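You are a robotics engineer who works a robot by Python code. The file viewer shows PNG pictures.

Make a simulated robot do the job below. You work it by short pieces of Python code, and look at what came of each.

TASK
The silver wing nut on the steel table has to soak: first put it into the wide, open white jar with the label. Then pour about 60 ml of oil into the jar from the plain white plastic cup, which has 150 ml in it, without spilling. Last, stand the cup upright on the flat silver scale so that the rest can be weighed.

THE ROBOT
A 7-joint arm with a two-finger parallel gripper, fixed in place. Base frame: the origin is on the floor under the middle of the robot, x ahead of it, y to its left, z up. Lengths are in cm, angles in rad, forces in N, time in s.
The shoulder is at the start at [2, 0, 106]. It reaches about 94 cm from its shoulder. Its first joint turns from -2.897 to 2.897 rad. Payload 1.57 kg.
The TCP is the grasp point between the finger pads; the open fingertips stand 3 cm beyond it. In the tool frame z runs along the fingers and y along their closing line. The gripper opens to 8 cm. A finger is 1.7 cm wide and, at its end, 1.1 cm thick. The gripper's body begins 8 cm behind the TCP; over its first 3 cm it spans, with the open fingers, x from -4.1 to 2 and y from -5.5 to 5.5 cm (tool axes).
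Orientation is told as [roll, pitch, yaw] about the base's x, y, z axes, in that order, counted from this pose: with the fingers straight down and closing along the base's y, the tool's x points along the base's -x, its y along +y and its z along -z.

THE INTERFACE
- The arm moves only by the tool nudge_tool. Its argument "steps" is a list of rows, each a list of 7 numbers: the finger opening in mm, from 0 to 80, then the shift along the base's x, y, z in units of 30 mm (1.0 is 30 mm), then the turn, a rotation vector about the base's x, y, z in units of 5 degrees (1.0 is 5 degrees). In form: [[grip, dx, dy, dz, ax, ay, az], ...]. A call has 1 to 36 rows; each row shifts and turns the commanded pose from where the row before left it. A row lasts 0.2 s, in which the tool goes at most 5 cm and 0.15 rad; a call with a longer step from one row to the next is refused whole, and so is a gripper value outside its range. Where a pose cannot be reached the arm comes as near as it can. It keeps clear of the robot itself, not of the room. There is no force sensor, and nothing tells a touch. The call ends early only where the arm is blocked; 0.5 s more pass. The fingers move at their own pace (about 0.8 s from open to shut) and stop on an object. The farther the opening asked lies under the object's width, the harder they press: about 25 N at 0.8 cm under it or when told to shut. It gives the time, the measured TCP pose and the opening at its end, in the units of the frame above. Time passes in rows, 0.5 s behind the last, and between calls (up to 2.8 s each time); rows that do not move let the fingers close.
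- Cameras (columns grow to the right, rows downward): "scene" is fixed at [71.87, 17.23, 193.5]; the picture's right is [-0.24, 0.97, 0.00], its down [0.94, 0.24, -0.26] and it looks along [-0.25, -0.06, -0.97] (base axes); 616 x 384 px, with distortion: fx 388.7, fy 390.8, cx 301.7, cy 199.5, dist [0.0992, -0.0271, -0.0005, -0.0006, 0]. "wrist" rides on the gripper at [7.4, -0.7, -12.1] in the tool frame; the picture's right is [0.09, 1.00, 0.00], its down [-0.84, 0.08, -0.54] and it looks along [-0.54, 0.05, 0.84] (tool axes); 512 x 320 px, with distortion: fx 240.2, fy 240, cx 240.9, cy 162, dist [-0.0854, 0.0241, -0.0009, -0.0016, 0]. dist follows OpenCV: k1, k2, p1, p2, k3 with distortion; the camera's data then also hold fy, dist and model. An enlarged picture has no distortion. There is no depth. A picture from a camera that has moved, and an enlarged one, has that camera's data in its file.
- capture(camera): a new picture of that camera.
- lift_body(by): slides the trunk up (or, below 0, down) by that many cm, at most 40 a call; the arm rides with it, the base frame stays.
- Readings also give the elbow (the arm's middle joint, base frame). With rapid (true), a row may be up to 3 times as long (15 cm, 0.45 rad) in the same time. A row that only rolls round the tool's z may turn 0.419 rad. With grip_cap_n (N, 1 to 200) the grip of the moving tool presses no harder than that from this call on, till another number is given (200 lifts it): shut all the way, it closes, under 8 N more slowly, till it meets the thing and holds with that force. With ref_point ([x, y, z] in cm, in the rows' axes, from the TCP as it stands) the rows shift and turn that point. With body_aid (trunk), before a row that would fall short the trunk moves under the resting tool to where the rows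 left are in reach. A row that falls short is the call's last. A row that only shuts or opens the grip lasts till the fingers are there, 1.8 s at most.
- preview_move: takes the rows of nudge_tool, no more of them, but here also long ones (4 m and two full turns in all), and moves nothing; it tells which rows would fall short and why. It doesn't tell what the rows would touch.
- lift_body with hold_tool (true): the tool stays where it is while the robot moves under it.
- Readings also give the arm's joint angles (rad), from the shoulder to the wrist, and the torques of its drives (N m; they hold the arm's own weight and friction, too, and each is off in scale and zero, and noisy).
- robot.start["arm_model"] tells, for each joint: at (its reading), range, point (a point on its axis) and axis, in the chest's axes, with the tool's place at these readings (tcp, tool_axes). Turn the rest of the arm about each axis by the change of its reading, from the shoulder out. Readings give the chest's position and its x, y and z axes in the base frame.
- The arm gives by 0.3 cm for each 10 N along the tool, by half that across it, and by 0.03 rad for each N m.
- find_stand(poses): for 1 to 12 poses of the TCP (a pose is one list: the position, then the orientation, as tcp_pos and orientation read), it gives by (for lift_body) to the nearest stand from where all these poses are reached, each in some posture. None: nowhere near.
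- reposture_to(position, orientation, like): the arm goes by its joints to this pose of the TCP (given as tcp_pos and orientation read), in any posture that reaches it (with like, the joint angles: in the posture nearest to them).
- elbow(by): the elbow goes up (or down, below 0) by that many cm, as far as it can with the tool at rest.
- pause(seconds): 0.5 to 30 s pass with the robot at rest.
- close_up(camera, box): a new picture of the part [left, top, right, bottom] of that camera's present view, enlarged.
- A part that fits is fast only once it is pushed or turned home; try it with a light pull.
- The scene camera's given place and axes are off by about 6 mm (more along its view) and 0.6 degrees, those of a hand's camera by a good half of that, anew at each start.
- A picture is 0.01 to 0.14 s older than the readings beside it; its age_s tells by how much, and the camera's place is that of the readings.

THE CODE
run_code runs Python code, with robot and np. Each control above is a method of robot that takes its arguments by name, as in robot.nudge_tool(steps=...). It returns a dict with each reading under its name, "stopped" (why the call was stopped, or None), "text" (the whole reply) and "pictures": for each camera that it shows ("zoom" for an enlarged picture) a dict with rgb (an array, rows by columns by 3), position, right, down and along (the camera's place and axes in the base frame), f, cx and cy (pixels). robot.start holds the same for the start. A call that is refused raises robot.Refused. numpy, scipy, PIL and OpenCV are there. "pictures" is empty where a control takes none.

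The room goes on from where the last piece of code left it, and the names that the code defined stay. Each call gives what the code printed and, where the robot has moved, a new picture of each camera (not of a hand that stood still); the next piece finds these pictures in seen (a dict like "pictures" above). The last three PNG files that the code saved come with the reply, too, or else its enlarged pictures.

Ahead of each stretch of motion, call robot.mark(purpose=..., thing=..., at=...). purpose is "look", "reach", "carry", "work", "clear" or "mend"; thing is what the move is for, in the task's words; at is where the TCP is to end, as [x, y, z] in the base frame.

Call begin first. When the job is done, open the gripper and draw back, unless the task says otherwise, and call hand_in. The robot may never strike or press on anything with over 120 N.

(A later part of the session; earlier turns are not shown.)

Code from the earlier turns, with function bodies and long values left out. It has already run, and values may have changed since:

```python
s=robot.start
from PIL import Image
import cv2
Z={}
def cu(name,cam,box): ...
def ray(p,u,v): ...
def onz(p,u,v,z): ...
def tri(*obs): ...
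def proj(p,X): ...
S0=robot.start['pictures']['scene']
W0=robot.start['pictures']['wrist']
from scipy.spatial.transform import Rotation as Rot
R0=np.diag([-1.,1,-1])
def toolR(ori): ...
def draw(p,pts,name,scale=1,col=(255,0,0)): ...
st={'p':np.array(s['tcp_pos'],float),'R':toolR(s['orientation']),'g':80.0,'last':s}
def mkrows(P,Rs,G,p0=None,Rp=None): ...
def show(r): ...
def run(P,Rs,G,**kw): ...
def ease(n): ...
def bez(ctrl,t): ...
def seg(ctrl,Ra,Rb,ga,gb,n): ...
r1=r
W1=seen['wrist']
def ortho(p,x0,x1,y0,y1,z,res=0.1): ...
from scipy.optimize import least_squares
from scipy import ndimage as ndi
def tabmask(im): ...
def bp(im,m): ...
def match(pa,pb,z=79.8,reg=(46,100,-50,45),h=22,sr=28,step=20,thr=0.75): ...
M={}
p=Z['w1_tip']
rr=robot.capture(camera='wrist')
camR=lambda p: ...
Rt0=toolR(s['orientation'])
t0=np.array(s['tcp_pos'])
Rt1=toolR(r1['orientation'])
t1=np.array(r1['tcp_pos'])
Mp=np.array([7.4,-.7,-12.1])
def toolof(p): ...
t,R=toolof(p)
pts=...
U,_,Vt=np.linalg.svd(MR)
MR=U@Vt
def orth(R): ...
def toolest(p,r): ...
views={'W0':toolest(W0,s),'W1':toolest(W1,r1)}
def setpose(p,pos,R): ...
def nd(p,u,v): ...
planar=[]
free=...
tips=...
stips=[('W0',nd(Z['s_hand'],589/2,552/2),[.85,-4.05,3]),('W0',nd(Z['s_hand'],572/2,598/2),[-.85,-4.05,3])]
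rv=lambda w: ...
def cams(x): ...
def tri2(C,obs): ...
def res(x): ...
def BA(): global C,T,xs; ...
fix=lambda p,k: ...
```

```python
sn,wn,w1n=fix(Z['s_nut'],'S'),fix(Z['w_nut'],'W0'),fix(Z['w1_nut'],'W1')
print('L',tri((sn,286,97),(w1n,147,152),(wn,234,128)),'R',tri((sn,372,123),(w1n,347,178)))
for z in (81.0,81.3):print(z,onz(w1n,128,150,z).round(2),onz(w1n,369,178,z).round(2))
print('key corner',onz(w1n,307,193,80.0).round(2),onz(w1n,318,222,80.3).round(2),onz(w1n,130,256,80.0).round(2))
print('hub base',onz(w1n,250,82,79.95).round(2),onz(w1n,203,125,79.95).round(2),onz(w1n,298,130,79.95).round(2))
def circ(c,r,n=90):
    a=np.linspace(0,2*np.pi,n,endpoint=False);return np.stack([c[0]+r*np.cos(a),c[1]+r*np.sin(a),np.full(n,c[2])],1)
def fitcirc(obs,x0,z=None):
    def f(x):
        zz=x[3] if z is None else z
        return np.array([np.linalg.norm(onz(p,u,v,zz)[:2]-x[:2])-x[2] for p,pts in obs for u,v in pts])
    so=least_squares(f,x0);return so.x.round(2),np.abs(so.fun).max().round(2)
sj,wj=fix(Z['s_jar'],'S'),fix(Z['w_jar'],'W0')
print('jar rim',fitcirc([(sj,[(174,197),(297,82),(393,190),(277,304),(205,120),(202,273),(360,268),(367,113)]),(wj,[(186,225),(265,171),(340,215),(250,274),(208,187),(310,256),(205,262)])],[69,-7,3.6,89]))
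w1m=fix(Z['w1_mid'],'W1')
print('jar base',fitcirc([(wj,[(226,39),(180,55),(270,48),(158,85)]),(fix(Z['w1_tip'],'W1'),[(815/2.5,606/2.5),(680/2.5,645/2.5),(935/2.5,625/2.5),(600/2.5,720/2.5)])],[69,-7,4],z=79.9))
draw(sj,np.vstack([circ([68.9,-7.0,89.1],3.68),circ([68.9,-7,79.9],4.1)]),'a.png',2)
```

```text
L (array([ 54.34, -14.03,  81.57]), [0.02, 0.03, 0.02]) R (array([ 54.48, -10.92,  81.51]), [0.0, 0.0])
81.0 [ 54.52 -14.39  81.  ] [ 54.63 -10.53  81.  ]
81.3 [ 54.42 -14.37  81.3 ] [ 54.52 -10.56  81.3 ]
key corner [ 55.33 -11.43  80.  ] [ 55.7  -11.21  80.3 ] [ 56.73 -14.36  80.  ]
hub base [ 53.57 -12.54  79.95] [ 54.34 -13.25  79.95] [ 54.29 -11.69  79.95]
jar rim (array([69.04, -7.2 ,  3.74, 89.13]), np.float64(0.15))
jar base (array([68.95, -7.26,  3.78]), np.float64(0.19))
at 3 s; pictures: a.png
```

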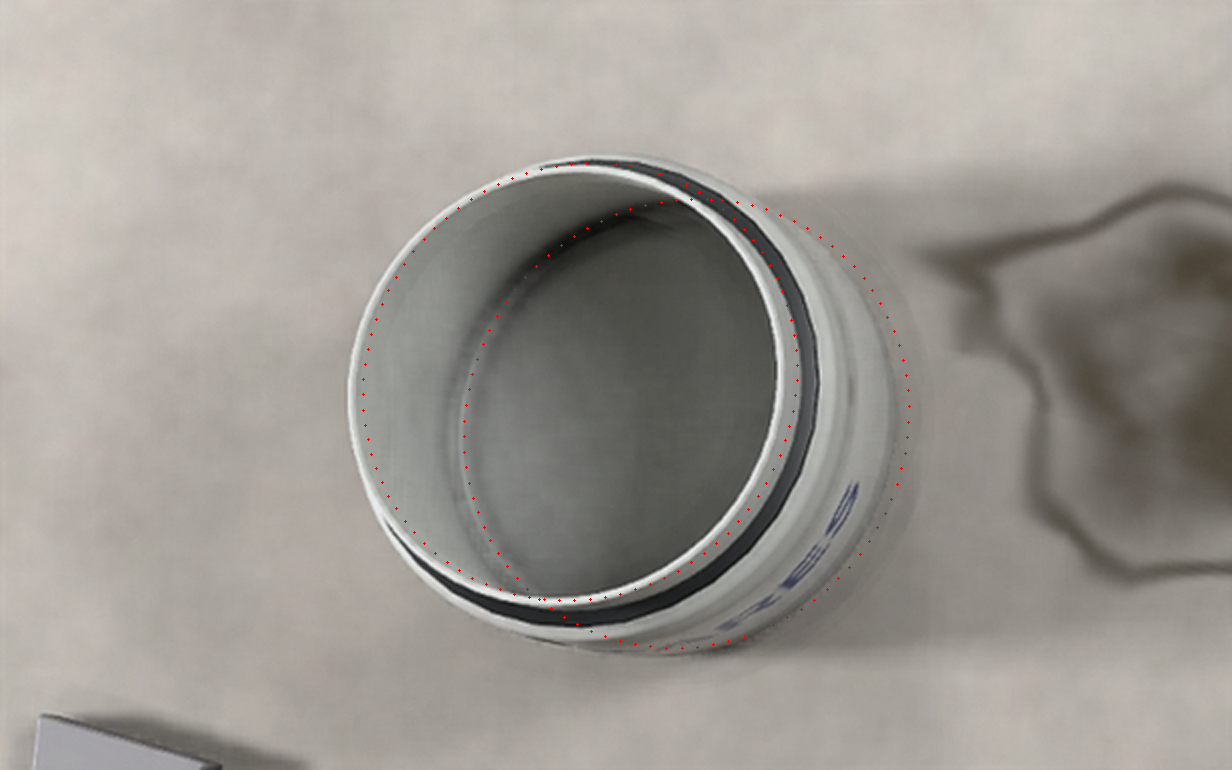

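```python
wt=fix(Z['w1_tip'],'W1');t,R=T['W1']
def ontool(p,u,v,x,t,R):
    o,d=ray(p,u,v);o=R.T@(o-t);d=R.T@d;return o+d*(x-o[0])/d[0]
for xx in(.85,.6):
  print(xx)
  for u,v in [(897,162),(1010,185),(1055,305),(1090,365),(1150,385),(1180,465),(1225,535),(1278,650),(225,113),(170,200),(125,293),(66,300),(35,380),(2,425)]:
    q=ontool(wt,u/2.5,v/2.5,xx,t,R);print(q.round(2),round(abs(q[1])-2.51,2))
w1=fix(W1,'W1')
for u,v in [(340,215),(352,241),(362,246),(135,208),(125,228),(114,234)]:
    q=ontool(w1,u,v,.85,t,R);print(q.round(2),round(abs(q[1])-2.51,2))
cu('w1_f','wrist',[230,115,400,275])
```

```text
0.85
[0.85 2.57 2.91] 0.06
[0.85 3.56 2.62] 1.05
[0.85 3.5  0.38] 0.99
[ 0.85  3.57 -0.53] 1.06
[ 0.85  3.97 -0.76] 1.46
[ 0.85  3.9  -1.83] 1.39
[ 0.85  3.98 -2.64] 1.47
[ 0.85  3.96 -3.8 ] 1.45
[ 0.85 -3.49  2.74] 0.98
[ 0.85 -3.61  0.95] 1.1
[ 0.85 -3.61 -0.61] 1.1
[ 0.85 -4.   -0.78] 1.49
[ 0.85 -3.93 -1.87] 1.42
[ 0.85 -3.98 -2.43] 1.47
0.6
[0.6  2.7  3.49] 0.19
[0.6  3.72 3.18] 1.21
[0.6  3.66 0.86] 1.15
[ 0.6   3.73 -0.09] 1.22
[ 0.6   4.15 -0.33] 1.64
[ 0.6   4.08 -1.44] 1.57
[ 0.6   4.16 -2.28] 1.65
[ 0.6   4.14 -3.48] 1.63
[ 0.6 -3.6  3.3] 1.09
[ 0.6  -3.72  1.45] 1.21
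[ 0.6  -3.73 -0.17] 1.22
[ 0.6  -4.12 -0.34] 1.61
[ 0.6  -4.05 -1.48] 1.54
[ 0.6  -4.11 -2.07] 1.6
[ 0.85  3.92 -5.28] 1.41
[ 0.85  3.92 -6.58] 1.41
[ 0.85  4.22 -6.78] 1.71
[ 0.85 -4.02 -5.63] 1.51
[ 0.85 -4.02 -6.6 ] 1.51
[ 0.85 -4.27 -6.89] 1.76
w1_f (320, 512, 3) 456.2 106.5 92.7
at 3 s; pictures: 021_zoom.png
```

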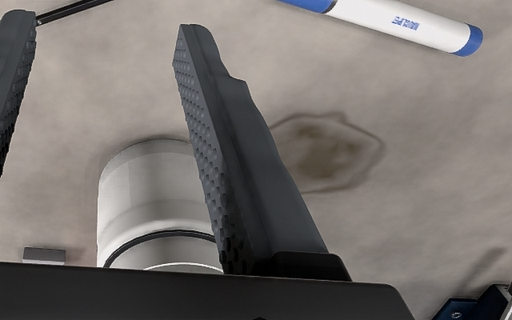

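```python
print(T['W1'][0])
st['p']=np.array([54.37,-12.3,91.06])
Rn=toolR([0,0,np.radians(88)])
P,Rs,G=seg([st['p'],[54.33,-14.28,89],[54.33,-14.28,86.2]],st['R'],Rn,50,14,15)
print(np.abs(np.array(mkrows(P,Rs,G))[:,4:]).max()*5)
print(robot.preview_move(steps=mkrows(P,Rs,G))['text'])
robot.mark(purpose='reach',thing='silver wing nut',at=[54.33,-14.28,83.6])
r=run(P,Rs,G);r2=r
cu('w2_nut','wrist',[190,85,300,175])
```

```text
[ 54.40121307 -12.21567467  91.04806511]
8.056888888888901
every row is in reach
{'stopped': None, 'clock': 6.3, 'tcp_pos': [54.22, -14.42, 86.07], 'orientation': [0.001, 0.003, 1.533], 'width': 1.42, 'joint angles': [0.668, 0.815, 0.578, 1.616, -0.545, 0.878, -1.41], 'joint torques': [1.18, -17.41, 4.94, -5.44, -0.06, 0.03, 0.01], 'elbow': [25.44, -15.72, 128.37], 'trunk travel left (down, up)': [-7.5, 4.0]}
err [-0.11 -0.14 -0.13] [-0.17  0.06 -0.17]
w2_nut (320, 512, 3) 842.2 240.9 273.9
at 6 s; pictures: scene, wrist, 024_zoom.png
```

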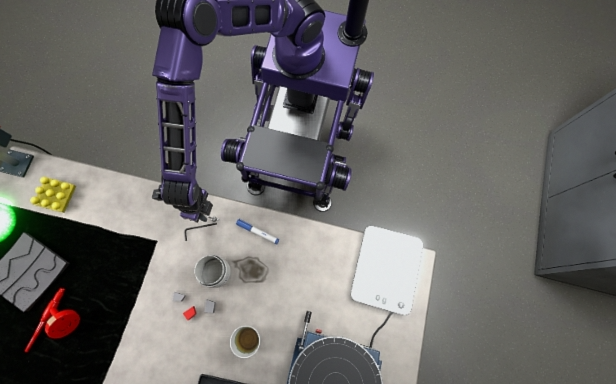

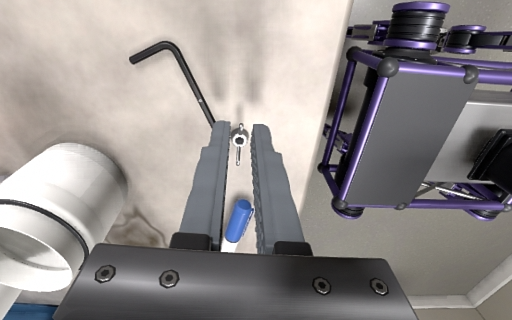

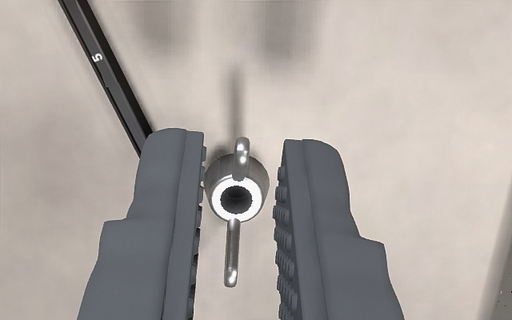

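```python
W2=seen['wrist'];views['W2']=toolest(W2,r2)
ms=match(W2,S0);print(len(ms))
for m in ms: planar.append(('W2',nd(W2,*m[0]),'S',nd(S0,*m[1])))
free[0].append(('W2',nd(Z['w2_nut'],236,200)));free[1].append(('W2',nd(Z['w2_nut'],97.5,58)))
BA()
print(T['W2'][0],Rot.from_matrix(T['W2'][1]@R0.T).as_euler('xyz'))
w1n,w2n,sn=fix(Z['w1_nut'],'W1'),fix(Z['w2_nut'],'W2'),fix(Z['s_nut'],'S')
print('L',tri((sn,286,97),(w1n,147,152),(w2n,242,152)),'R',tri((sn,372,123),(w1n,347,178),(w2n,231,276)))
print(onz(w2n,243,137,81.3),onz(w2n,231,288,81.6),onz(w2n,236,157,81.4),onz(w2n,249,157,81.4))
```

```text
5
cost 63.087140096557434 860
scene [-0.27 -0.09 -0.29] [ 0.05  0.68 -0.16] wrist [-0.    0.01  0.05] [-0.25  0.01 -0.02] z 79.93 +- 0.1
[[ 0.005  0.01   0.019 -0.    -0.001  0.   ]
 [-0.071 -0.026 -0.    -0.     0.     0.   ]
 [ 0.072  0.019 -0.012  0.     0.    -0.   ]]
[ 54.31 -12.49  80.8 ]
[ 57.45 -15.59  80.48]
[64.81 44.83 82.17]
[63.57 36.35 81.83]
[63.56 42.37 82.03]
[ 54.26311802 -14.28503301  86.05897921] [1.29415591e-03 1.35200924e-03 1.53420304e+00]
L (array([ 54.26, -14.08,  81.54]), [0.02, 0.02, 0.01]) R (array([ 54.38, -10.95,  81.61]), [0.04, 0.01, 0.05])
[ 54.23854352 -14.32178319  81.3       ] [ 54.31503291 -10.59968325  81.6       ] [ 54.36679842 -13.89039112  81.4       ] [ 54.08517921 -13.90565867  81.4       ]
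at 6 s; pictures: none, as the robot has not moved
```

```python
st['p']=np.array([54.26,-14.29,86.06])
P,Rs,G=seg([st['p'],[54.26,-14.29,83.58]],Rn,Rn,14,14,4)
P+= [P[-1]]*2;Rs+=[Rn]*2;G+=[14,0]
r=run(P,Rs,G,grip_cap_n=20);r3=r
cu('w3_nut','wrist',[190,85,300,175])
```

```text
{'stopped': None, 'clock': 8.3, 'tcp_pos': [54.28, -14.42, 83.63], 'orientation': [0.003, 0.003, 1.533], 'width': 0.2, 'joint angles': [0.653, 0.855, 0.552, 1.616, -0.567, 0.834, -1.398], 'joint torques': [0.7, -17.46, 4.26, -5.64, -0.03, 0.19, 0.06], 'elbow': [26.41, -16.05, 127.23], 'trunk travel left (down, up)': [-7.5, 4.0]}
err [ 0.02 -0.13  0.05] [-0.17  0.18 -0.17]
w3_nut (320, 512, 3) 842.2 240.9 273.9
at 8 s; pictures: scene, wrist, 027_zoom.png
```

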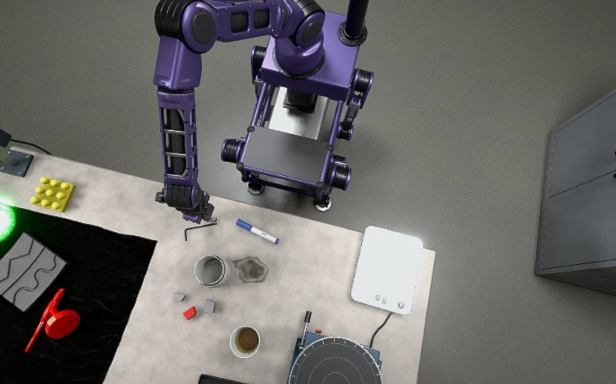

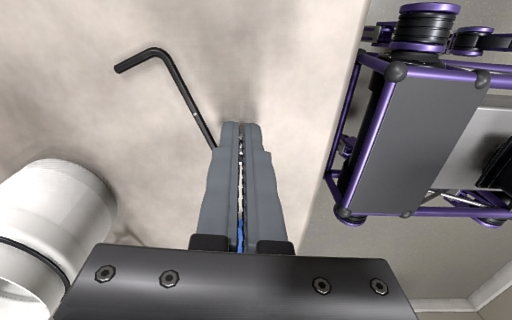

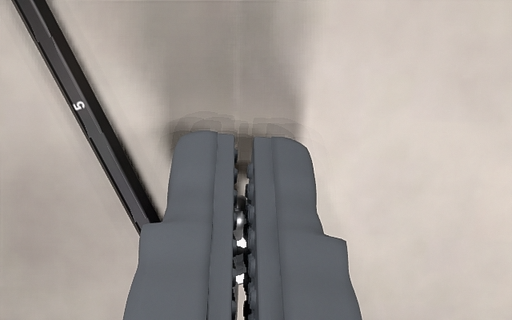

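```python
cu('s3','scene',[175,195,245,240])
AM=s['arm_model'];AX=np.array(AM['axis']);AX/=np.linalg.norm(AX,axis=1)[:,None];PT=np.array(AM['point']);Q0=np.array(AM['at']);RG=np.array(AM['range'])
def fk(q,chest=106.09,full=False):
    R=np.eye(3);t=np.zeros(3);pts=[]
    for a,p,d in zip(AX,PT,np.array(q)-Q0):
        pts.append(R@p+t+[0,0,chest])
        Ri=rv(a*d);t=t+R@(p-Ri@p);R=R@Ri
    X=R@np.array(AM['tcp'])+t+[0,0,chest];Rt=R@orth(np.array(AM['tool_axes']).T)
    return (X,Rt,pts) if full else (X,Rt)
print(fk(r3['joint angles'])[0],fk(r1['joint angles'])[0],fk(r2['joint angles'])[0])
def ik(X,R,q0,chest=106.09,w=1e-2,lim=True):
    q0=np.array(q0,float)
    def f(q):
        x,r=fk(q,chest);return np.r_[x-X,30*Rot.from_matrix(r@R.T).as_rotvec(),w*(q-q0)]
    if lim: so=least_squares(f,np.clip(q0,RG[:,0]+1e-3,RG[:,1]-1e-3),bounds=(RG[:,0],RG[:,1]))
    else: so=least_squares(f,q0)
    return so.x,np.linalg.norm(so.fun[:6])
def sideR(az,pitch):
    az,pitch=np.radians(az),np.radians(pitch)
    z=np.array([np.cos(az)*np.cos(pitch),np.sin(az)*np.cos(pitch),-np.sin(pitch)]);y=np.array([np.sin(az),-np.cos(az),0]);return np.stack([np.cross(y,z),y,z],1)
print(sideR(0,30))
sc=fix(Z['s_cup'],'S')
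rimpts=[(192,196),(308,71),(423,192),(303,313),(225,110),(390,107),(225,277),(388,278)]
for z in (88,89,90,91): print(z,fitcirc([(sc,rimpts)],[84,7,3.9,z],z=z))
botpts=[(260,172),(335,91),(335,253),(281,117),(283,229),(390,226)]
print(fitcirc([(sc,botpts)],[84,7,3.9,z],z=80.2))
oilpts=[(228,184),(322,83),(320,281),(255,114),(254,251),(416,185)]
for z in (84,85,86): print(z,fitcirc([(sc,oilpts)],[84,7,3.9,z],z=z))
```

```text
s3 (385, 616, 3) 3353.8 1092.6 38.4
[ 54.33046073 -14.50549667  83.65051591] [ 54.35712772 -12.31406989  91.09962108] [ 54.25785571 -14.33122083  86.05496909]
[[ 0.5        0.         0.8660254]
 [ 0.        -1.         0.       ]
 [ 0.8660254  0.        -0.5      ]]
88 (array([83.5 ,  6.73,  3.75, 88.  ]), np.float64(0.06))
89 (array([83.39,  6.83,  3.71, 89.  ]), np.float64(0.06))
90 (array([83.28,  6.93,  3.68, 90.  ]), np.float64(0.06))
91 (array([83.16,  7.03,  3.64, 91.  ]), np.float64(0.05))
(array([83.49,  6.75,  2.68, 91.  ]), np.float64(0.04))
84 (array([83.52,  6.72,  3.19, 84.  ]), np.float64(0.03))
85 (array([83.41,  6.82,  3.16, 85.  ]), np.float64(0.03))
86 (array([83.3 ,  6.91,  3.13, 86.  ]), np.float64(0.03))
at 8 s; pictures: 029_zoom.png
```

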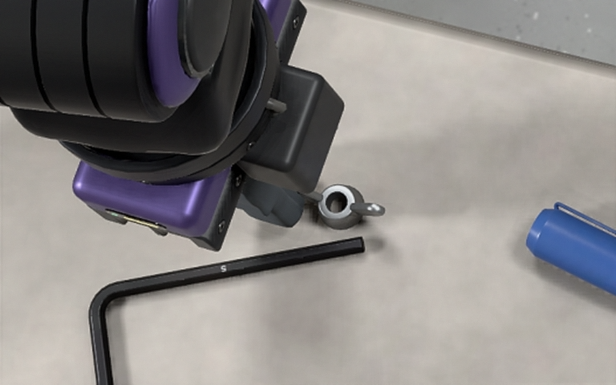

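```python
def ik3(X,R,q0,j3,chest=106.09):
    def f(q):
        x,r=fk(q,chest);return np.r_[x-X,30*Rot.from_matrix(r@R.T).as_rotvec(),30*(q[2]-j3)]
    so=least_squares(f,np.array(q0,float));return so.x,np.linalg.norm(so.fun)
np.set_printoptions(suppress=True,linewidth=160)
for pitch in(20,30,40):
  for az in(-15,0,15,30):
    for j3 in(0,.5):
        q,e=ik3([83.4,6.8,84.5],sideR(az,pitch),[0,.9,j3,1.0,0,-.4,-3],j3)
        if q[5]>0 and abs(q[4])>np.pi/2: q[4]-=np.sign(q[4])*np.pi;q[5]*=-1;q[6]+=np.pi
        q[6]=(q[6])%(2*np.pi)-2*np.pi
        print(pitch,az,j3,q.round(2),round(e,2))
```

```text
20 -15 0 [-0.2   1.23 -0.    1.14  0.86 -0.59 -3.74] 0.0
20 -15 0.5 [ 0.07  1.3   0.5   1.14  0.68 -0.77 -4.04] 0.0
20 0 0 [-0.11  1.19  0.    1.23  0.22 -0.51 -3.29] 0.0
20 0 0.5 [ 0.17  1.26  0.5   1.23  0.28 -0.58 -3.83] 0.0
20 15 0 [-0.02  1.2  -0.    1.21 -0.46 -0.52 -2.82] 0.0
20 15 0.5 [ 0.26  1.27  0.5   1.21 -0.35 -0.41 -3.39] 0.0
20 30 0 [ 0.06  1.26  0.    1.07 -1.06 -0.64 -2.41] 0.0
20 30 0.5 [ 0.31  1.32  0.5   1.07 -1.31 -0.4  -2.6 ] 0.0
30 -15 0 [-0.19  1.2  -0.    1.08  1.24 -0.41 -4.11] 0.0
30 -15 0.5 [ 0.06  1.26  0.5   1.08  1.01 -0.64 -4.33] 0.0
30 0 0 [-0.11  1.16  0.    1.17  0.39 -0.25 -3.47] 0.0
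30 0 0.5 [ 0.16  1.22  0.5   1.17  0.69 -0.4  -4.19] 0.0
30 15 0 [-0.03  1.17  0.    1.15 -0.77 -0.29 -2.51] 0.0
30 15 0.5 [ 0.24  1.23  0.5   1.15 -0.09 -0.16 -3.61] 0.0
30 30 0 [ 0.05  1.22  0.    1.02 -1.42 -0.49 -2.05] 0.0
30 30 0.5 [ 0.28  1.28  0.5   1.03 -1.9  -0.25 -1.98] 0.0
40 -15 0 [-0.17  1.2  -0.    0.97  1.97 -0.36 -4.85] 0.0
40 -15 0.5 [ 0.05  1.25  0.5   0.97  1.48 -0.58 -4.77] 0.0
40 0 0 [-0.11  1.16  0.    1.06  2.16 -0.1  -5.23] 0.0
40 0 0.5 [ 0.14  1.22  0.5   1.06  1.48 -0.33 -4.96] 0.0
40 15 0 [-0.04  1.17 -0.    1.04 -1.97 -0.19 -1.31] 0.0
40 15 0.5 [ 0.2   1.22  0.5   1.04 -0.86  0.13 -2.82] 0.0
40 30 0 [ 0.03  1.23  0.    0.92 -2.01 -0.46 -1.46] 0.0
40 30 0.5 [ 0.24  1.28  0.5   0.92 -2.84 -0.32 -1.04] 0.0
at 8 s; pictures: none, as the robot has not moved
```

```python
JAR=np.array([68.95,-7.28])
def jac(q,chest=106.09):
    x,R=fk(q,chest);J=np.zeros((6,7))
    for i in range(7):
        d=np.zeros(7);d[i]=1e-5;x2,R2=fk(q+d,chest);J[:3,i]=(x2-x)/1e-5;J[3:,i]=30*Rot.from_matrix(R2@R.T).as_rotvec()/1e-5
    return x,R,J
def sim(q,P,Rs,sub=8,p0=None,Rp=None):
    q=np.array(q,float);out=[];p,R=fk(q)
    for X,Q in zip(P,Rs):
        w=Rot.from_matrix(Q@R.T).as_rotvec()
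        for k in range(1,sub+1):
            xt=p+(np.array(X)-p)*k/sub;Rt=rv(w*k/sub)@R
            for it in range(2):
                x,r,J=jac(q);e=np.r_[xt-x,30*Rot.from_matrix(Rt@r.T).as_rotvec()];q=q+J.T@np.linalg.solve(J@J.T+.05*np.eye(6),e)
        p,R=np.array(X,float),Q;out.append(q.copy())
    return np.array(out)
def pourpose(az,pitch,th,lip,hg=5.2,rr=3.7):
    a=np.radians(az);ax=np.array([np.cos(a),np.sin(a),0]);d=np.array([np.sin(a),-np.cos(a),0]);Q=rv(ax*np.radians(th))
    return np.array(lip)-Q@(d*rr+[0,0,hg]),Q@sideR(az,pitch)
def plan(yj,azg,azp,azs,pitch=30):
    Rj=toolR([0,0,np.radians(yj)]);Rg=sideR(azg,pitch);L=[]
    L+=[([54.3,-14.3,92],Rn),([68.9,-8.2,94.3],Rj),([68.9,-8.2,84.4],Rj),([68.9,-8.2,94],Rj)]
    g=np.array([83.4,6.8,84.6]);L+=[(g-11*Rg[:,2]+[0,0,1],Rg),(g,Rg),(g+[0,0,5],Rg)]
    a=np.radians(azp);lip=np.r_[JAR-1.3*np.array([np.sin(a),-np.cos(a)]),92.5]
    L+=[pourpose(azp,pitch,30,lip+[0,0,3])]+[pourpose(azp,pitch,t,lip) for t in(45,55,70,45)]+[pourpose(azp,pitch,0,lip+[0,6,4])]
    Rsx=sideR(azs,pitch);L+=[([57,38,92],Rsx),([55,38.5,86.6],Rsx),(np.array([55,38.5,86.6])-10*Rsx[:,2],Rsx)]
    return [np.array(x[0],float) for x in L],[x[1] for x in L]
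for args in[(120,0,-15,20),(120,-10,-20,10),(120,0,0,20)]:
    P,Rs=plan(*args);print(args);print(robot.preview_move(steps=mkrows(P,Rs,[0]*len(P)))['text'])
    print(sim(r3['joint angles'],P,Rs).round(2))
```

```text
(120, 0, -15, 20)
every row is in reach
[[ 0.7   0.72  0.63  1.59 -0.49  0.99 -1.45]
 [ 0.37  1.1   0.7   0.8  -0.62  1.4  -1.98]
 [ 0.38  1.21  0.66  0.87 -0.66  1.23 -1.95]
 [ 0.37  1.1   0.7   0.8  -0.62  1.39 -1.98]
 [ 0.11  0.85  0.33  1.67 -2.66  0.48 -0.59]
 [ 0.01  1.17  0.21  1.17 -2.56  0.3  -0.69]
 [-0.03  1.06  0.14  1.21 -2.46  0.24 -0.72]
 [ 0.56  0.89  0.72  1.84 -2.86  0.61 -0.16]
 [ 0.71  1.06  0.88  1.85 -3.09  0.66  0.03]
 [ 0.81  1.15  0.99  1.85 -3.21  0.66  0.14]
 [ 0.92  1.31  1.13  1.86 -3.38  0.65  0.29]
 [ 0.71  1.06  0.88  1.85 -3.09  0.66  0.03]
 [ 0.12  0.81  0.38  1.78 -2.32  0.7  -0.73]
 [-0.26  0.81  0.58  1.86 -2.41  0.75 -0.8 ]
 [-0.29  0.93  0.58  1.88 -2.5   0.87 -0.72]
 [-0.26  0.71  0.66  2.18 -2.42  0.96 -0.64]]
(120, -10, -20, 10)
every row is in reach
[[ 0.7   0.72  0.63  1.59 -0.49  0.99 -1.45]
 [ 0.37  1.1   0.7   0.8  -0.62  1.4  -1.98]
 [ 0.38  1.21  0.66  0.87 -0.66  1.23 -1.95]
 [ 0.37  1.1   0.7   0.8  -0.62  1.39 -1.98]
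 [-0.11  0.85  0.15  1.62 -2.29  0.53 -0.68]
 [-0.13  1.18  0.06  1.13 -2.13  0.37 -0.87]
 [-0.15  1.08  0.02  1.17 -1.97  0.33 -1.  ]
 [ 0.39  0.83  0.53  1.82 -2.78  0.63 -0.03]
 [ 0.55  0.96  0.69  1.83 -3.03  0.71  0.21]
 [ 0.65  1.02  0.8   1.84 -3.16  0.74  0.35]
 [ 0.77  1.13  0.93  1.85 -3.34  0.79  0.53]
 [ 0.55  0.96  0.69  1.83 -3.03  0.71  0.21]
 [-0.04  0.8   0.21  1.73 -2.18  0.67 -0.7 ]
 [-0.45  0.79  0.42  1.8  -2.17  0.81 -0.78]
 [-0.48  0.9   0.42  1.81 -2.26  0.9  -0.66]
 [-0.51  0.69  0.49  2.08 -2.15  0.99 -0.61]]
(120, 0, 0, 20)
every row is in reach
[[ 0.7   0.72  0.63  1.59 -0.49  0.99 -1.45]
 [ 0.37  1.1   0.7   0.8  -0.62  1.4  -1.98]
 [ 0.38  1.21  0.66  0.87 -0.66  1.23 -1.95]
 [ 0.37  1.1   0.7   0.8  -0.62  1.39 -1.98]
 [ 0.11  0.85  0.33  1.67 -2.66  0.48 -0.59]
 [ 0.01  1.17  0.21  1.17 -2.56  0.3  -0.69]
 [-0.03  1.06  0.14  1.21 -2.46  0.24 -0.72]
 [ 0.83  1.02  0.95  1.87 -3.13  0.41 -0.29]
 [ 0.95  1.25  1.11  1.85 -3.26  0.37 -0.21]
 [ 1.02  1.37  1.21  1.84 -3.31  0.31 -0.16]
 [ 1.1   1.56  1.35  1.82 -3.35  0.23 -0.1 ]
 [ 0.95  1.25  1.11  1.85 -3.27  0.37 -0.21]
 [ 0.33  0.8   0.52  1.88 -2.74  0.59 -0.64]
 [-0.22  0.83  0.63  1.86 -2.41  0.78 -0.84]
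 [-0.25  0.95  0.62  1.88 -2.51  0.89 -0.75]
 [-0.22  0.73  0.71  2.18 -2.42  0.98 -0.67]]
at 8 s; pictures: scene, wrist
```

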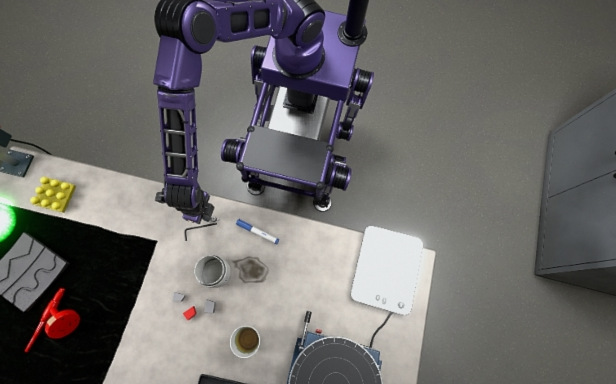

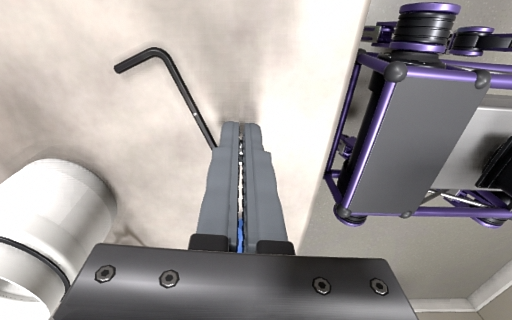

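```python
Rj=toolR([0,0,np.radians(105)]);u=np.array([np.cos(np.radians(105)),np.sin(np.radians(105))])
tj=JAR-1.0*u
st['p']=np.array([54.28,-14.36,83.6])
P,Rs,G=seg([st['p'],[54.28,-14.36,94],[56,-13.6,96],[tj[0],tj[1],94.3]],Rn,Rn,0,0,12)
e=np.clip((np.arange(1,13)-2)/10,0,1);e=3*e*e-2*e**3
Rs=[toolR([0,0,np.radians(88+17*x)]) for x in e]
print(np.array(P).round(1))
robot.mark(purpose='carry',thing='silver wing nut',at=[float(tj[0]),float(tj[1]),84.4])
r=run(P,Rs,G);r4=r
cu('w4_jar','wrist',[140,50,360,230])
cu('s4','scene',[165,230,265,300])
```

```text
[[ 54.3 -14.4  84.5]
 [ 54.3 -14.3  86. ]
 [ 54.5 -14.3  88. ]
 [ 54.9 -14.1  90.3]
 [ 55.9 -13.7  92.6]
 [ 58.  -12.8  94.2]
 [ 60.5 -11.8  94.7]
 [ 63.  -10.8  94.8]
 [ 65.2  -9.9  94.7]
 [ 67.   -9.1  94.6]
 [ 68.4  -8.6  94.4]
 [ 69.2  -8.2  94.3]]
{'stopped': None, 'clock': 11.2, 'tcp_pos': [69.15, -8.15, 94.37], 'orientation': [-0.005, 0.0, 1.832], 'width': 0.21, 'joint angles': [0.347, 1.1, 0.644, 0.766, -0.572, 1.4, -1.745], 'joint torques': [1.17, -22.15, 4.28, -6.44, 0.0, 0.08, 0.09], 'elbow': [34.01, -9.18, 119.57], 'trunk travel left (down, up)': [-7.5, 4.0]}
err [-0.06  0.1   0.07] [ 0.07 -0.28 -0.03]
w4_jar (320, 512, 3) 412.1 238.6 199.6
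s4 (385, 616, 3) 2159.9 784.2 -166.9
at 11 s; pictures: scene, wrist, 035_zoom.png, 036_zoom.png
```

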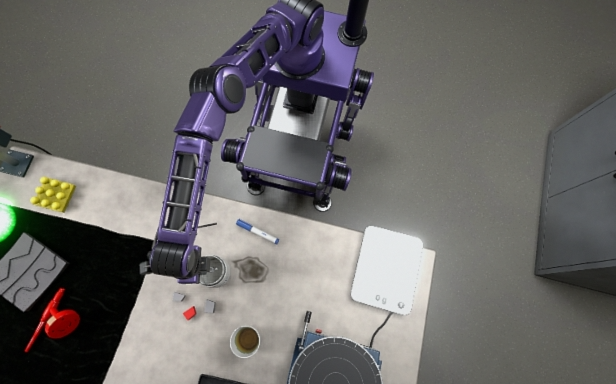

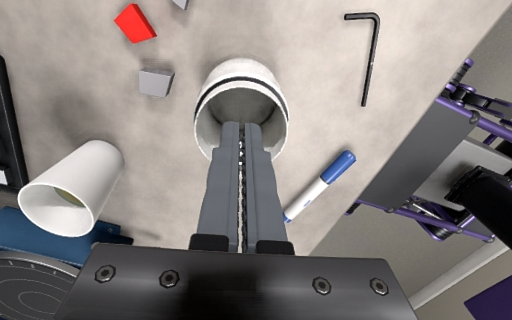

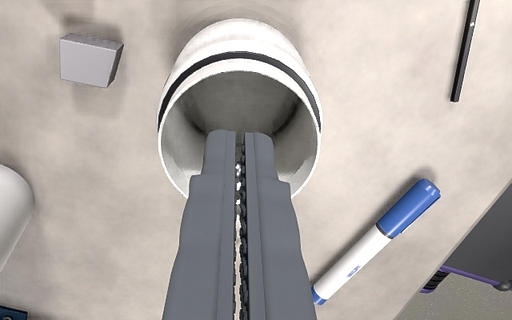

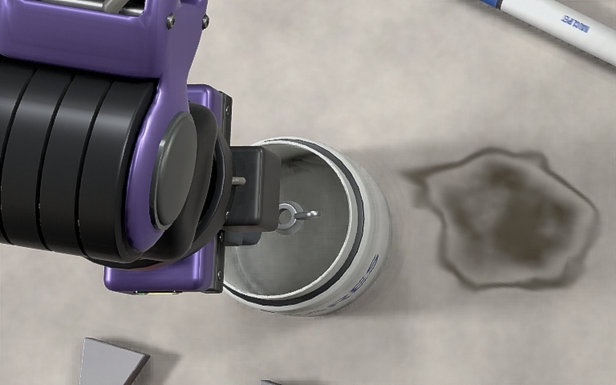

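```python
W4=seen['wrist'];views['W4']=toolest(W4,r4)
ms=match(W4,S0,h=18);print(len(ms))
for m in ms: planar.append(('W4',nd(W4,*m[0]),'S',nd(S0,*m[1])))
cu('w4_key','wrist',[330,5,410,115])
cu('w4_cup','wrist',[5,130,140,245])
BA()
print(T['W4'][0])
w4j=fix(Z['w4_jar'],'W4');sj,wj=fix(Z['s_jar'],'S'),fix(Z['w_jar'],'W0')
jo=[(sj,[(174,197),(297,82),(393,190),(277,304),(205,120),(202,273),(360,268),(367,113)]),(wj,[(186,225),(265,171),(340,215),(250,274),(208,187),(310,256),(205,262)]),(w4j,[(158,142),(240,69),(321,140),(185,195),(295,195),(182,92),(300,94)])]
print(fitcirc(jo,[69,-7,3.6,89]),fitcirc(jo[2:],[69,-7,3.6,89],z=89.1))
draw(w4j,circ([68.95,-7.28,89.13],3.72),'a.png',2)
Image.fromarray(Z['w4_cup']['rgb']).resize((1024,640),Image.BICUBIC).save('b.png')
```

```text
86
w4_key (320, 512, 3) 640.5 -106.5 447.2
w4_cup (320, 512, 3) 624.6 716.7 88.0
cost 78.94581993803529 1038
scene [-0.26 -0.02 -0.21] [ 0.07  0.67 -0.23] wrist [0.   0.01 0.04] [-0.24  0.06 -0.05] z 79.91 +- 0.09
[[ 0.009  0.003  0.027 -0.    -0.001  0.   ]
 [-0.065  0.002 -0.009 -0.     0.     0.   ]
 [ 0.083  0.045 -0.005  0.     0.    -0.   ]
 [-0.02  -0.049 -0.008 -0.001  0.001 -0.001]]
[ 54.31 -12.45  80.79]
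[ 57.46 -15.55  80.46]
[64.75 44.94 82.16]
[63.52 36.44 81.82]
[63.51 42.47 82.02]
[69.12455786 -8.15636254 94.31583938]
(array([68.87, -7.2 ,  3.72, 89.22]), np.float64(0.17)) (array([68.75, -7.2 ,  3.71, 89.  ]), np.float64(0.06))
at 11 s; pictures: a.png, b.png
```

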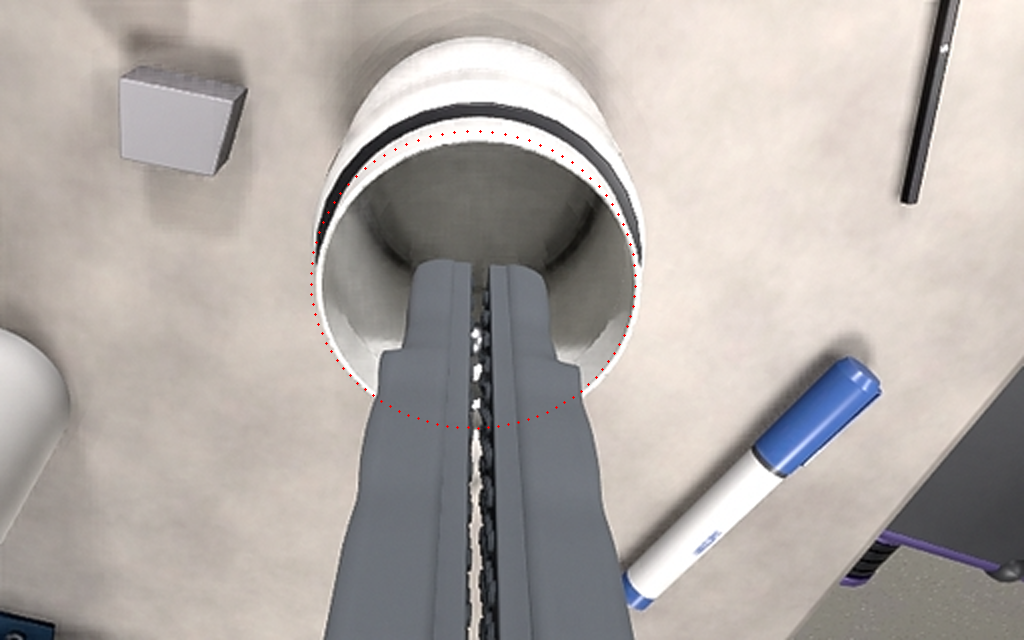

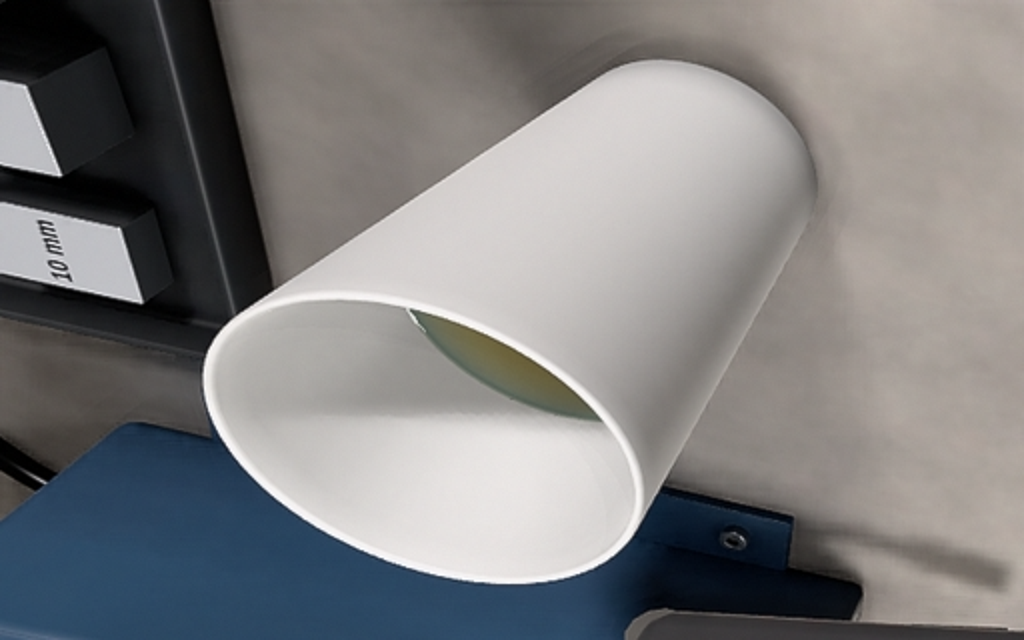

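```python
JAR=np.array([68.8,-7.2])
st['p']=np.array([69.13,-8.16,94.33])
P,Rs,G=seg([st['p'],[69.06,-8.17,84.35]],Rj,Rj,0,0,8)
P+=[P[-1]]*2;Rs+=[Rj]*2;G+=[0,11]
r=run(P,Rs,G);r5=r
cu('w5','wrist',[170,70,320,200])
```

```text
{'stopped': None, 'clock': 13.4, 'tcp_pos': [69.1, -8.12, 84.23], 'orientation': [-0.005, 0.0, 1.832], 'width': 1.09, 'joint angles': [0.354, 1.203, 0.599, 0.857, -0.595, 1.213, -1.716], 'joint torques': [0.8, -21.99, 3.66, -6.26, -0.07, 0.13, 0.04], 'elbow': [35.29, -10.16, 116.19], 'trunk travel left (down, up)': [-7.5, 4.0]}
err [ 0.04  0.05 -0.12] [ 0.07 -0.28 -0.03]
w5 (320, 512, 3) 579.8 245.3 226.9
at 13 s; pictures: scene, wrist, 041_zoom.png
```

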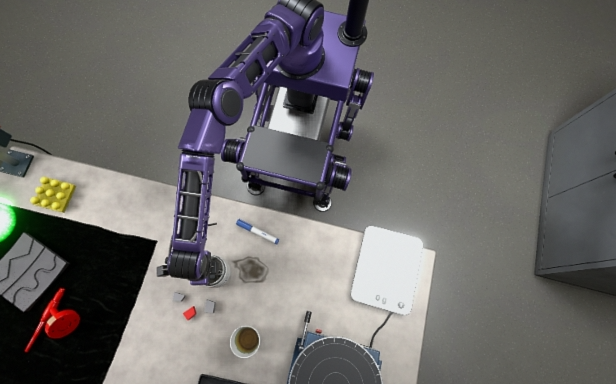

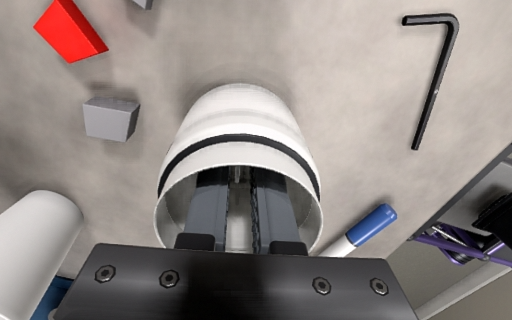

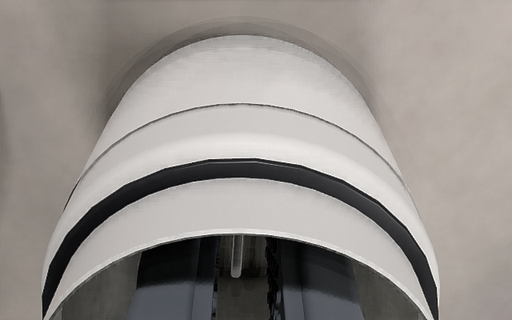

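```python
W5=seen['wrist'];views['W5']=toolest(W5,r5)
cu('w5_cup','wrist',[0,180,130,320])
cu('s5_cup','scene',[218,318,272,366])
ms=match(W5,W4,h=16);print(len(ms))
for m in ms: planar.append(('W5',nd(W5,*m[0]),'W4',nd(W4,*m[1])))
BA()
def edgepts(p,X,ctr,sign,w=4,ch=None):
    # subpixel edges near the projected points X along the normal of the projected curve; sign=+1: brighter outward
    im=p['rgb'].astype(float);g=im.mean(2) if ch is None else ch(im);g=ndi.gaussian_filter(g,.6)
    uv=proj(p,X);c=proj(p,ctr)[0];tg=np.gradient(uv,axis=0);n=np.stack([tg[:,1],-tg[:,0]],1);n/=np.linalg.norm(n,axis=1)[:,None];n*=np.sign(((uv-c)*n).sum(1))[:,None]
    ss=np.arange(-w,w+.01,.25);out=[]
    for a,b in zip(uv,n):
        q=a+ss[:,None]*b
        if q.min()<1 or q[:,0].max()>g.shape[1]-2 or q[:,1].max()>g.shape[0]-2: continue
        pr=ndi.map_coordinates(g,[q[:,1],q[:,0]],order=3,mode='nearest',prefilter=False);d=sign*np.gradient(pr);k=d.argmax()
        if 0<k<len(ss)-1 and d[k]>.6: out.append(a+b*ss[k])
    return out
def fitc(obs,x0,fixz=None,fixc=None):
    def un(x):
        x=np.array(x,float)
        if fixz is not None:x[3]=fixz
        if fixc is not None:x[:2]=fixc
        return x
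    def f(x):
        y=un(x);return np.r_[[np.linalg.norm(onz(p,u,v,y[3])[:2]-y[:2])-y[2] for p,pts in obs for u,v in pts],1e-4*(x-np.array(x0))]
    so=least_squares(f,x0,loss='soft_l1',f_scale=.02);return un(so.x),np.median(np.abs(so.fun)).round(3)
sc=fix(Z['s5_cup'],'S');w4c=fix(Z['w4_cup'],'W4')
x,e=fitc([(fix(Z['s_cup'],'S'),rimpts),(w4c,[(101,190),(165,145.5),(322,247),(257,292),(135,259),(260,174)])],[83.3,7,3.7,90]);print(x,e)
for it in range(2):
    c=np.r_[x[:2],x[3]]
    x,e=fitc([(p,edgepts(p,circ(c,x[2]),c,-1,w=2.5)) for p in(sc,w4c)],x);print('outer',x,e)
xo=x;c=np.r_[x[:2],x[3]]
xi,e=fitc([(p,edgepts(p,circ(c,x[2]-.15),c,+1,w=2.5)) for p in(sc,w4c)],x);print('inner',xi,e)
xl,e=fitc([(fix(Z['s_cup'],'S'),oilpts[:5]),(w4c,[(211,166),(230,186),(260,202),(295,210)])],[83.3,7,3.1,86]);print('oil',xl,e)
print('base',fitc([(w4c,[(332,29),(365,37),(395,60),(408,90),(305,36)])],[83.3,7,2.6,80],fixz=79.95,fixc=xo[:2]))
pts=np.vstack([circ(c,xo[2]),circ(np.r_[xl[:2],xl[3]],xl[2]),circ(np.r_[xo[:2],79.95],2.6)])
draw(w4c,pts,'a.png',2);draw(sc,pts,'b.png',2);draw(fix(Z['w5_cup'],'W5'),pts,'c.png',2)
```

```text
w5_cup (320, 512, 3) 503.5 623.9 -38.5
s5_cup (385, 616, 3) 3219.1 770.9 -964.3
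37
cost 106.69623215496686 1118
scene [-0.25  0.01 -0.16] [ 0.07  0.67 -0.26] wrist [0.   0.   0.04] [-0.24  0.09 -0.07] z 79.91 +- 0.08
[[ 0.01   0.     0.029 -0.001 -0.001  0.   ]
 [-0.06   0.014 -0.014 -0.     0.001  0.   ]
 [ 0.091  0.056 -0.001  0.     0.    -0.   ]
 [-0.006 -0.02  -0.011 -0.     0.    -0.001]
 [-0.028 -0.052 -0.    -0.     0.    -0.   ]]
[ 54.32 -12.43  80.78]
[ 57.46 -15.53  80.45]
[64.74 44.99 82.15]
[63.51 36.49 81.81]
[63.49 42.52 82.01]
[83.2893195   7.0543573   3.6978274  89.91391287] 0.016
outer [83.27767016  7.01675276  3.69141583 89.89489722] 0.019
outer [83.26997266  7.01362203  3.69618168 89.89204811] 0.021
inner [83.28612026  7.00227214  3.52965135 89.87346762] 0.022
oil [83.32390542  7.02943662  3.12578537 85.93683276] 0.011
base (array([83.26997266,  7.01362203,  2.8966724 , 79.95      ]), np.float64(0.0))
at 13 s; pictures: a.png, b.png, c.png
```

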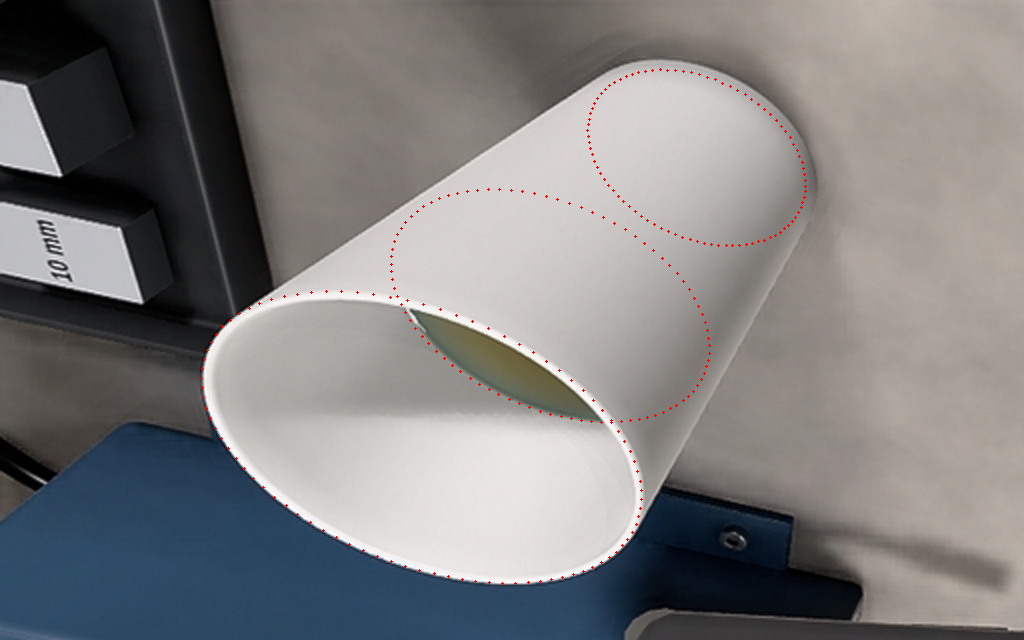

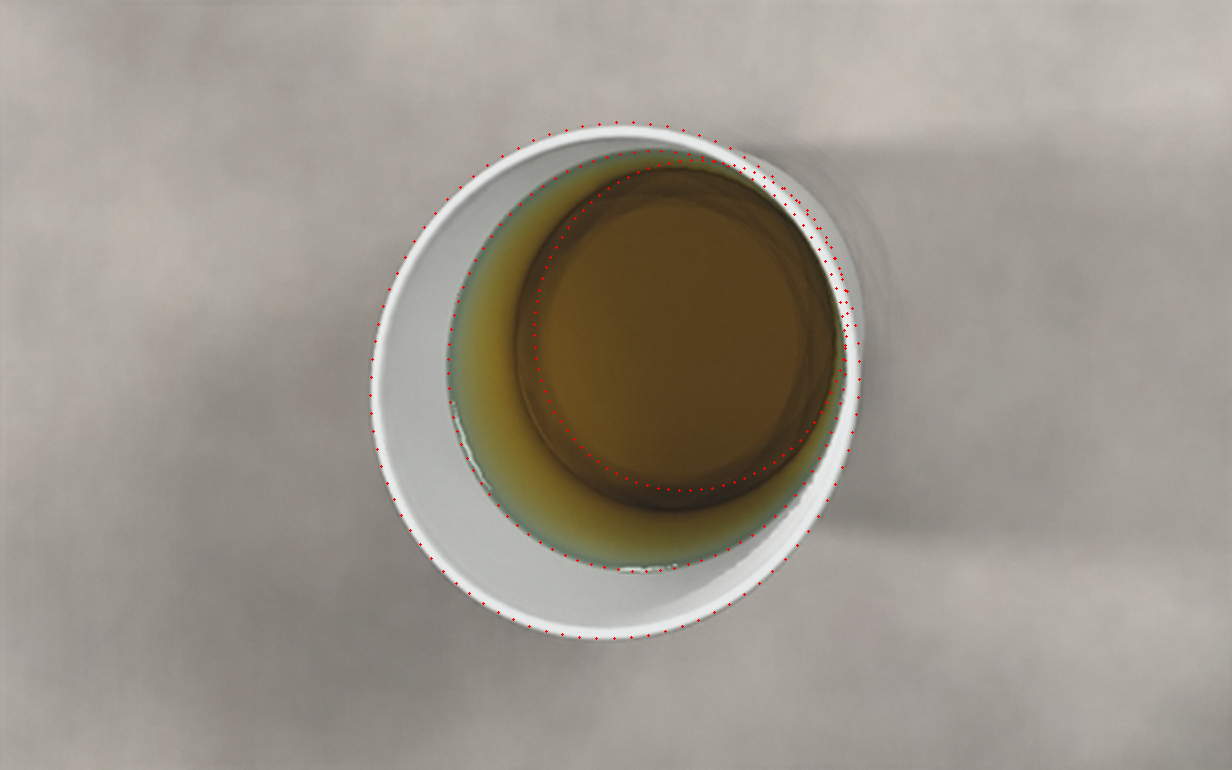

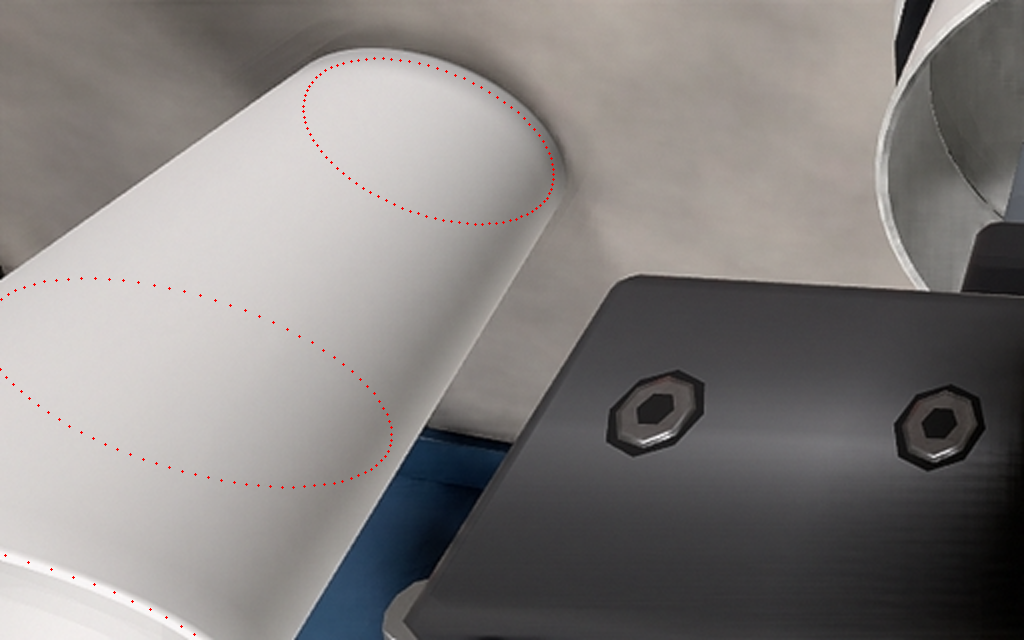

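```python
CUP=np.array([83.28,7.01]);ZT=79.91
def vol(th,rt=3.5,rb=2.68,H=10.0,zf=.35,dh=0.):
    # volume under the plane through the inner lip (+dh), cup tilted th deg
    t=np.radians(th);z=np.linspace(zf,H,800);r=rb+(rt-rb)*z/H
    x0=rt-((H-z)*np.cos(t)+dh)/np.sin(t)
    u=np.clip(x0/r,-1,1);return np.trapezoid(r*r*(np.arccos(u)-u*np.sqrt(1-u*u)),z)
def volup(h,rt=3.5,rb=2.68,H=10.0,zf=.35):
    a=rb+(rt-rb)*zf/H;b=rb+(rt-rb)*h/H;return np.pi*(h-zf)/3*(a*a+a*b+b*b)
from scipy.optimize import brentq
for kw in[dict(),dict(rt=3.46,rb=2.66,zf=.3),dict(rt=3.53,rb=2.73,zf=.5),dict(rt=3.46,rb=2.66,zf=.3,H=9.85)]:
    print(kw,round(volup(6.03,**kw),1),[round(brentq(lambda t:vol(t,**kw)-v,20,89),1) for v in(150,120,100,90,80)])
def plan2(azg,azp,azs,pitch=30):
    Rg=sideR(azg,pitch);L=[([69.06,-8.17,94],Rj)]
    g=np.r_[CUP,84.5];L+=[(g-9*Rg[:,2],Rg),(g,Rg),(g+[0,0,5],Rg)]
    a=np.radians(azp);lip=np.r_[JAR-1.3*np.array([np.sin(a),-np.cos(a)]),92]
    L+=[pourpose(azp,pitch,25,lip+[0,0,3],5.4)]+[pourpose(azp,pitch,t,lip,5.4) for t in(45,55,65,45)]+[pourpose(azp,pitch,0,lip+[0,6,4],5.4)]
    Rsx=sideR(azs,pitch);L+=[([57,38,92],Rsx),([55,38.5,86.6],Rsx),(np.array([55,38.5,86.6])-10*Rsx[:,2],Rsx)]
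    return [np.array(x[0],float) for x in L],[x[1] for x in L]
for args in[(-8,-35,10,30),(-8,-50,10,30),(-8,-35,10,38),(-8,-50,10,38)]:
    P,Rs=plan2(*args);print(args);print(sim(r5['joint angles'],P,Rs).round(2))
```

```text
{} 154.7 [51.0, 57.1, 60.6, 62.3, 64.2]
{'rt': 3.46, 'rb': 2.66, 'zf': 0.3} 153.1 [50.9, 57.2, 60.7, 62.5, 64.3]
{'rt': 3.53, 'rb': 2.73, 'zf': 0.5} 155.7 [50.9, 56.8, 60.3, 62.1, 63.9]
{'rt': 3.46, 'rb': 2.66, 'zf': 0.3, 'H': 9.85} 153.5 [49.9, 56.4, 60.1, 61.9, 63.7]
(-8, -35, 10, 30)
[[ 0.35  1.1   0.63  0.79 -0.56  1.39 -1.74]
 [-0.13  0.91  0.09  1.56 -2.4   0.48 -0.58]
 [-0.16  1.17 -0.02  1.14 -2.23  0.32 -0.72]
 [-0.21  1.08 -0.09  1.18 -2.08  0.25 -0.82]
 [ 0.02  0.83  0.18  1.69 -2.29  0.66 -0.14]
 [ 0.19  0.9   0.35  1.74 -2.67  0.79  0.34]
 [ 0.27  0.91  0.42  1.76 -2.81  0.86  0.52]
 [ 0.34  0.93  0.49  1.79 -2.93  0.94  0.69]
 [ 0.19  0.9   0.35  1.74 -2.67  0.79  0.34]
 [-0.2   0.88  0.08  1.55 -1.76  0.78 -0.84]
 [-0.55  0.77  0.28  1.8  -2.15  0.74 -0.72]
 [-0.58  0.87  0.29  1.81 -2.24  0.84 -0.6 ]
 [-0.63  0.66  0.35  2.08 -2.14  0.93 -0.56]]
(-8, -50, 10, 30)
[[ 0.35  1.1   0.63  0.79 -0.56  1.39 -1.74]
 [-0.13  0.91  0.09  1.56 -2.4   0.48 -0.58]
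 [-0.16  1.17 -0.02  1.14 -2.23  0.32 -0.72]
 [-0.21  1.08 -0.09  1.18 -2.08  0.25 -0.82]
 [-0.15  0.91  0.02  1.5  -1.83  0.73 -0.33]
 [-0.1   0.93  0.06  1.58 -2.21  0.77  0.29]
 [-0.06  0.92  0.1   1.62 -2.37  0.84  0.53]
 [-0.01  0.92  0.14  1.65 -2.5   0.92  0.75]
 [-0.1   0.93  0.05  1.58 -2.21  0.77  0.29]
 [-0.24  1.    0.07  1.31 -1.45  0.97 -1.  ]
 [-0.61  0.76  0.2   1.8  -2.15  0.7  -0.68]
 [-0.64  0.86  0.21  1.81 -2.24  0.8  -0.56]
 [-0.69  0.65  0.27  2.08 -2.13  0.89 -0.53]]
(-8, -35, 10, 38)
[[ 0.35  1.1   0.63  0.79 -0.56  1.39 -1.74]
 [-0.1   0.89  0.12  1.46 -1.92  0.33 -1.08]
 [-0.09  1.17  0.12  1.06 -1.57  0.28 -1.49]
 [-0.04  1.09  0.21  1.09 -1.44  0.34 -1.69]
 [ 0.08  0.8   0.21  1.67 -2.21  0.48 -0.26]
 [ 0.34  0.9   0.5   1.74 -2.74  0.64  0.26]
 [ 0.46  0.94  0.61  1.77 -2.92  0.72  0.44]
 [ 0.55  0.99  0.71  1.79 -3.08  0.8   0.59]
 [ 0.34  0.9   0.5   1.74 -2.74  0.64  0.26]
 [-0.18  0.86  0.08  1.51 -1.52  0.67 -1.08]
 [-0.56  0.74  0.25  1.74 -1.9   0.59 -0.95]
 [-0.58  0.83  0.26  1.77 -2.05  0.66 -0.77]
 [-0.62  0.59  0.32  2.02 -1.93  0.72 -0.77]]
(-8, -50, 10, 38)
[[ 0.35  1.1   0.63  0.79 -0.56  1.39 -1.74]
 [-0.1   0.89  0.12  1.46 -1.92  0.33 -1.08]
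 [-0.09  1.17  0.12  1.06 -1.57  0.28 -1.49]
 [-0.04  1.09  0.21  1.09 -1.44  0.34 -1.69]
 [-0.14  0.86 -0.02  1.51 -1.7   0.55 -0.45]
 [-0.04  0.88  0.08  1.61 -2.32  0.62  0.34]
 [ 0.04  0.88  0.16  1.66 -2.53  0.72  0.59]
 [ 0.11  0.89  0.23  1.7  -2.69  0.84  0.8 ]
 [-0.04  0.88  0.07  1.61 -2.32  0.61  0.34]
 [-0.23  0.97  0.05  1.28 -1.25  0.89 -1.17]
 [-0.63  0.73  0.16  1.74 -1.88  0.54 -0.92]
 [-0.65  0.82  0.17  1.77 -2.04  0.62 -0.73]
 [-0.7   0.58  0.22  2.02 -1.93  0.67 -0.74]]
at 13 s; pictures: none, as the robot has not moved
```

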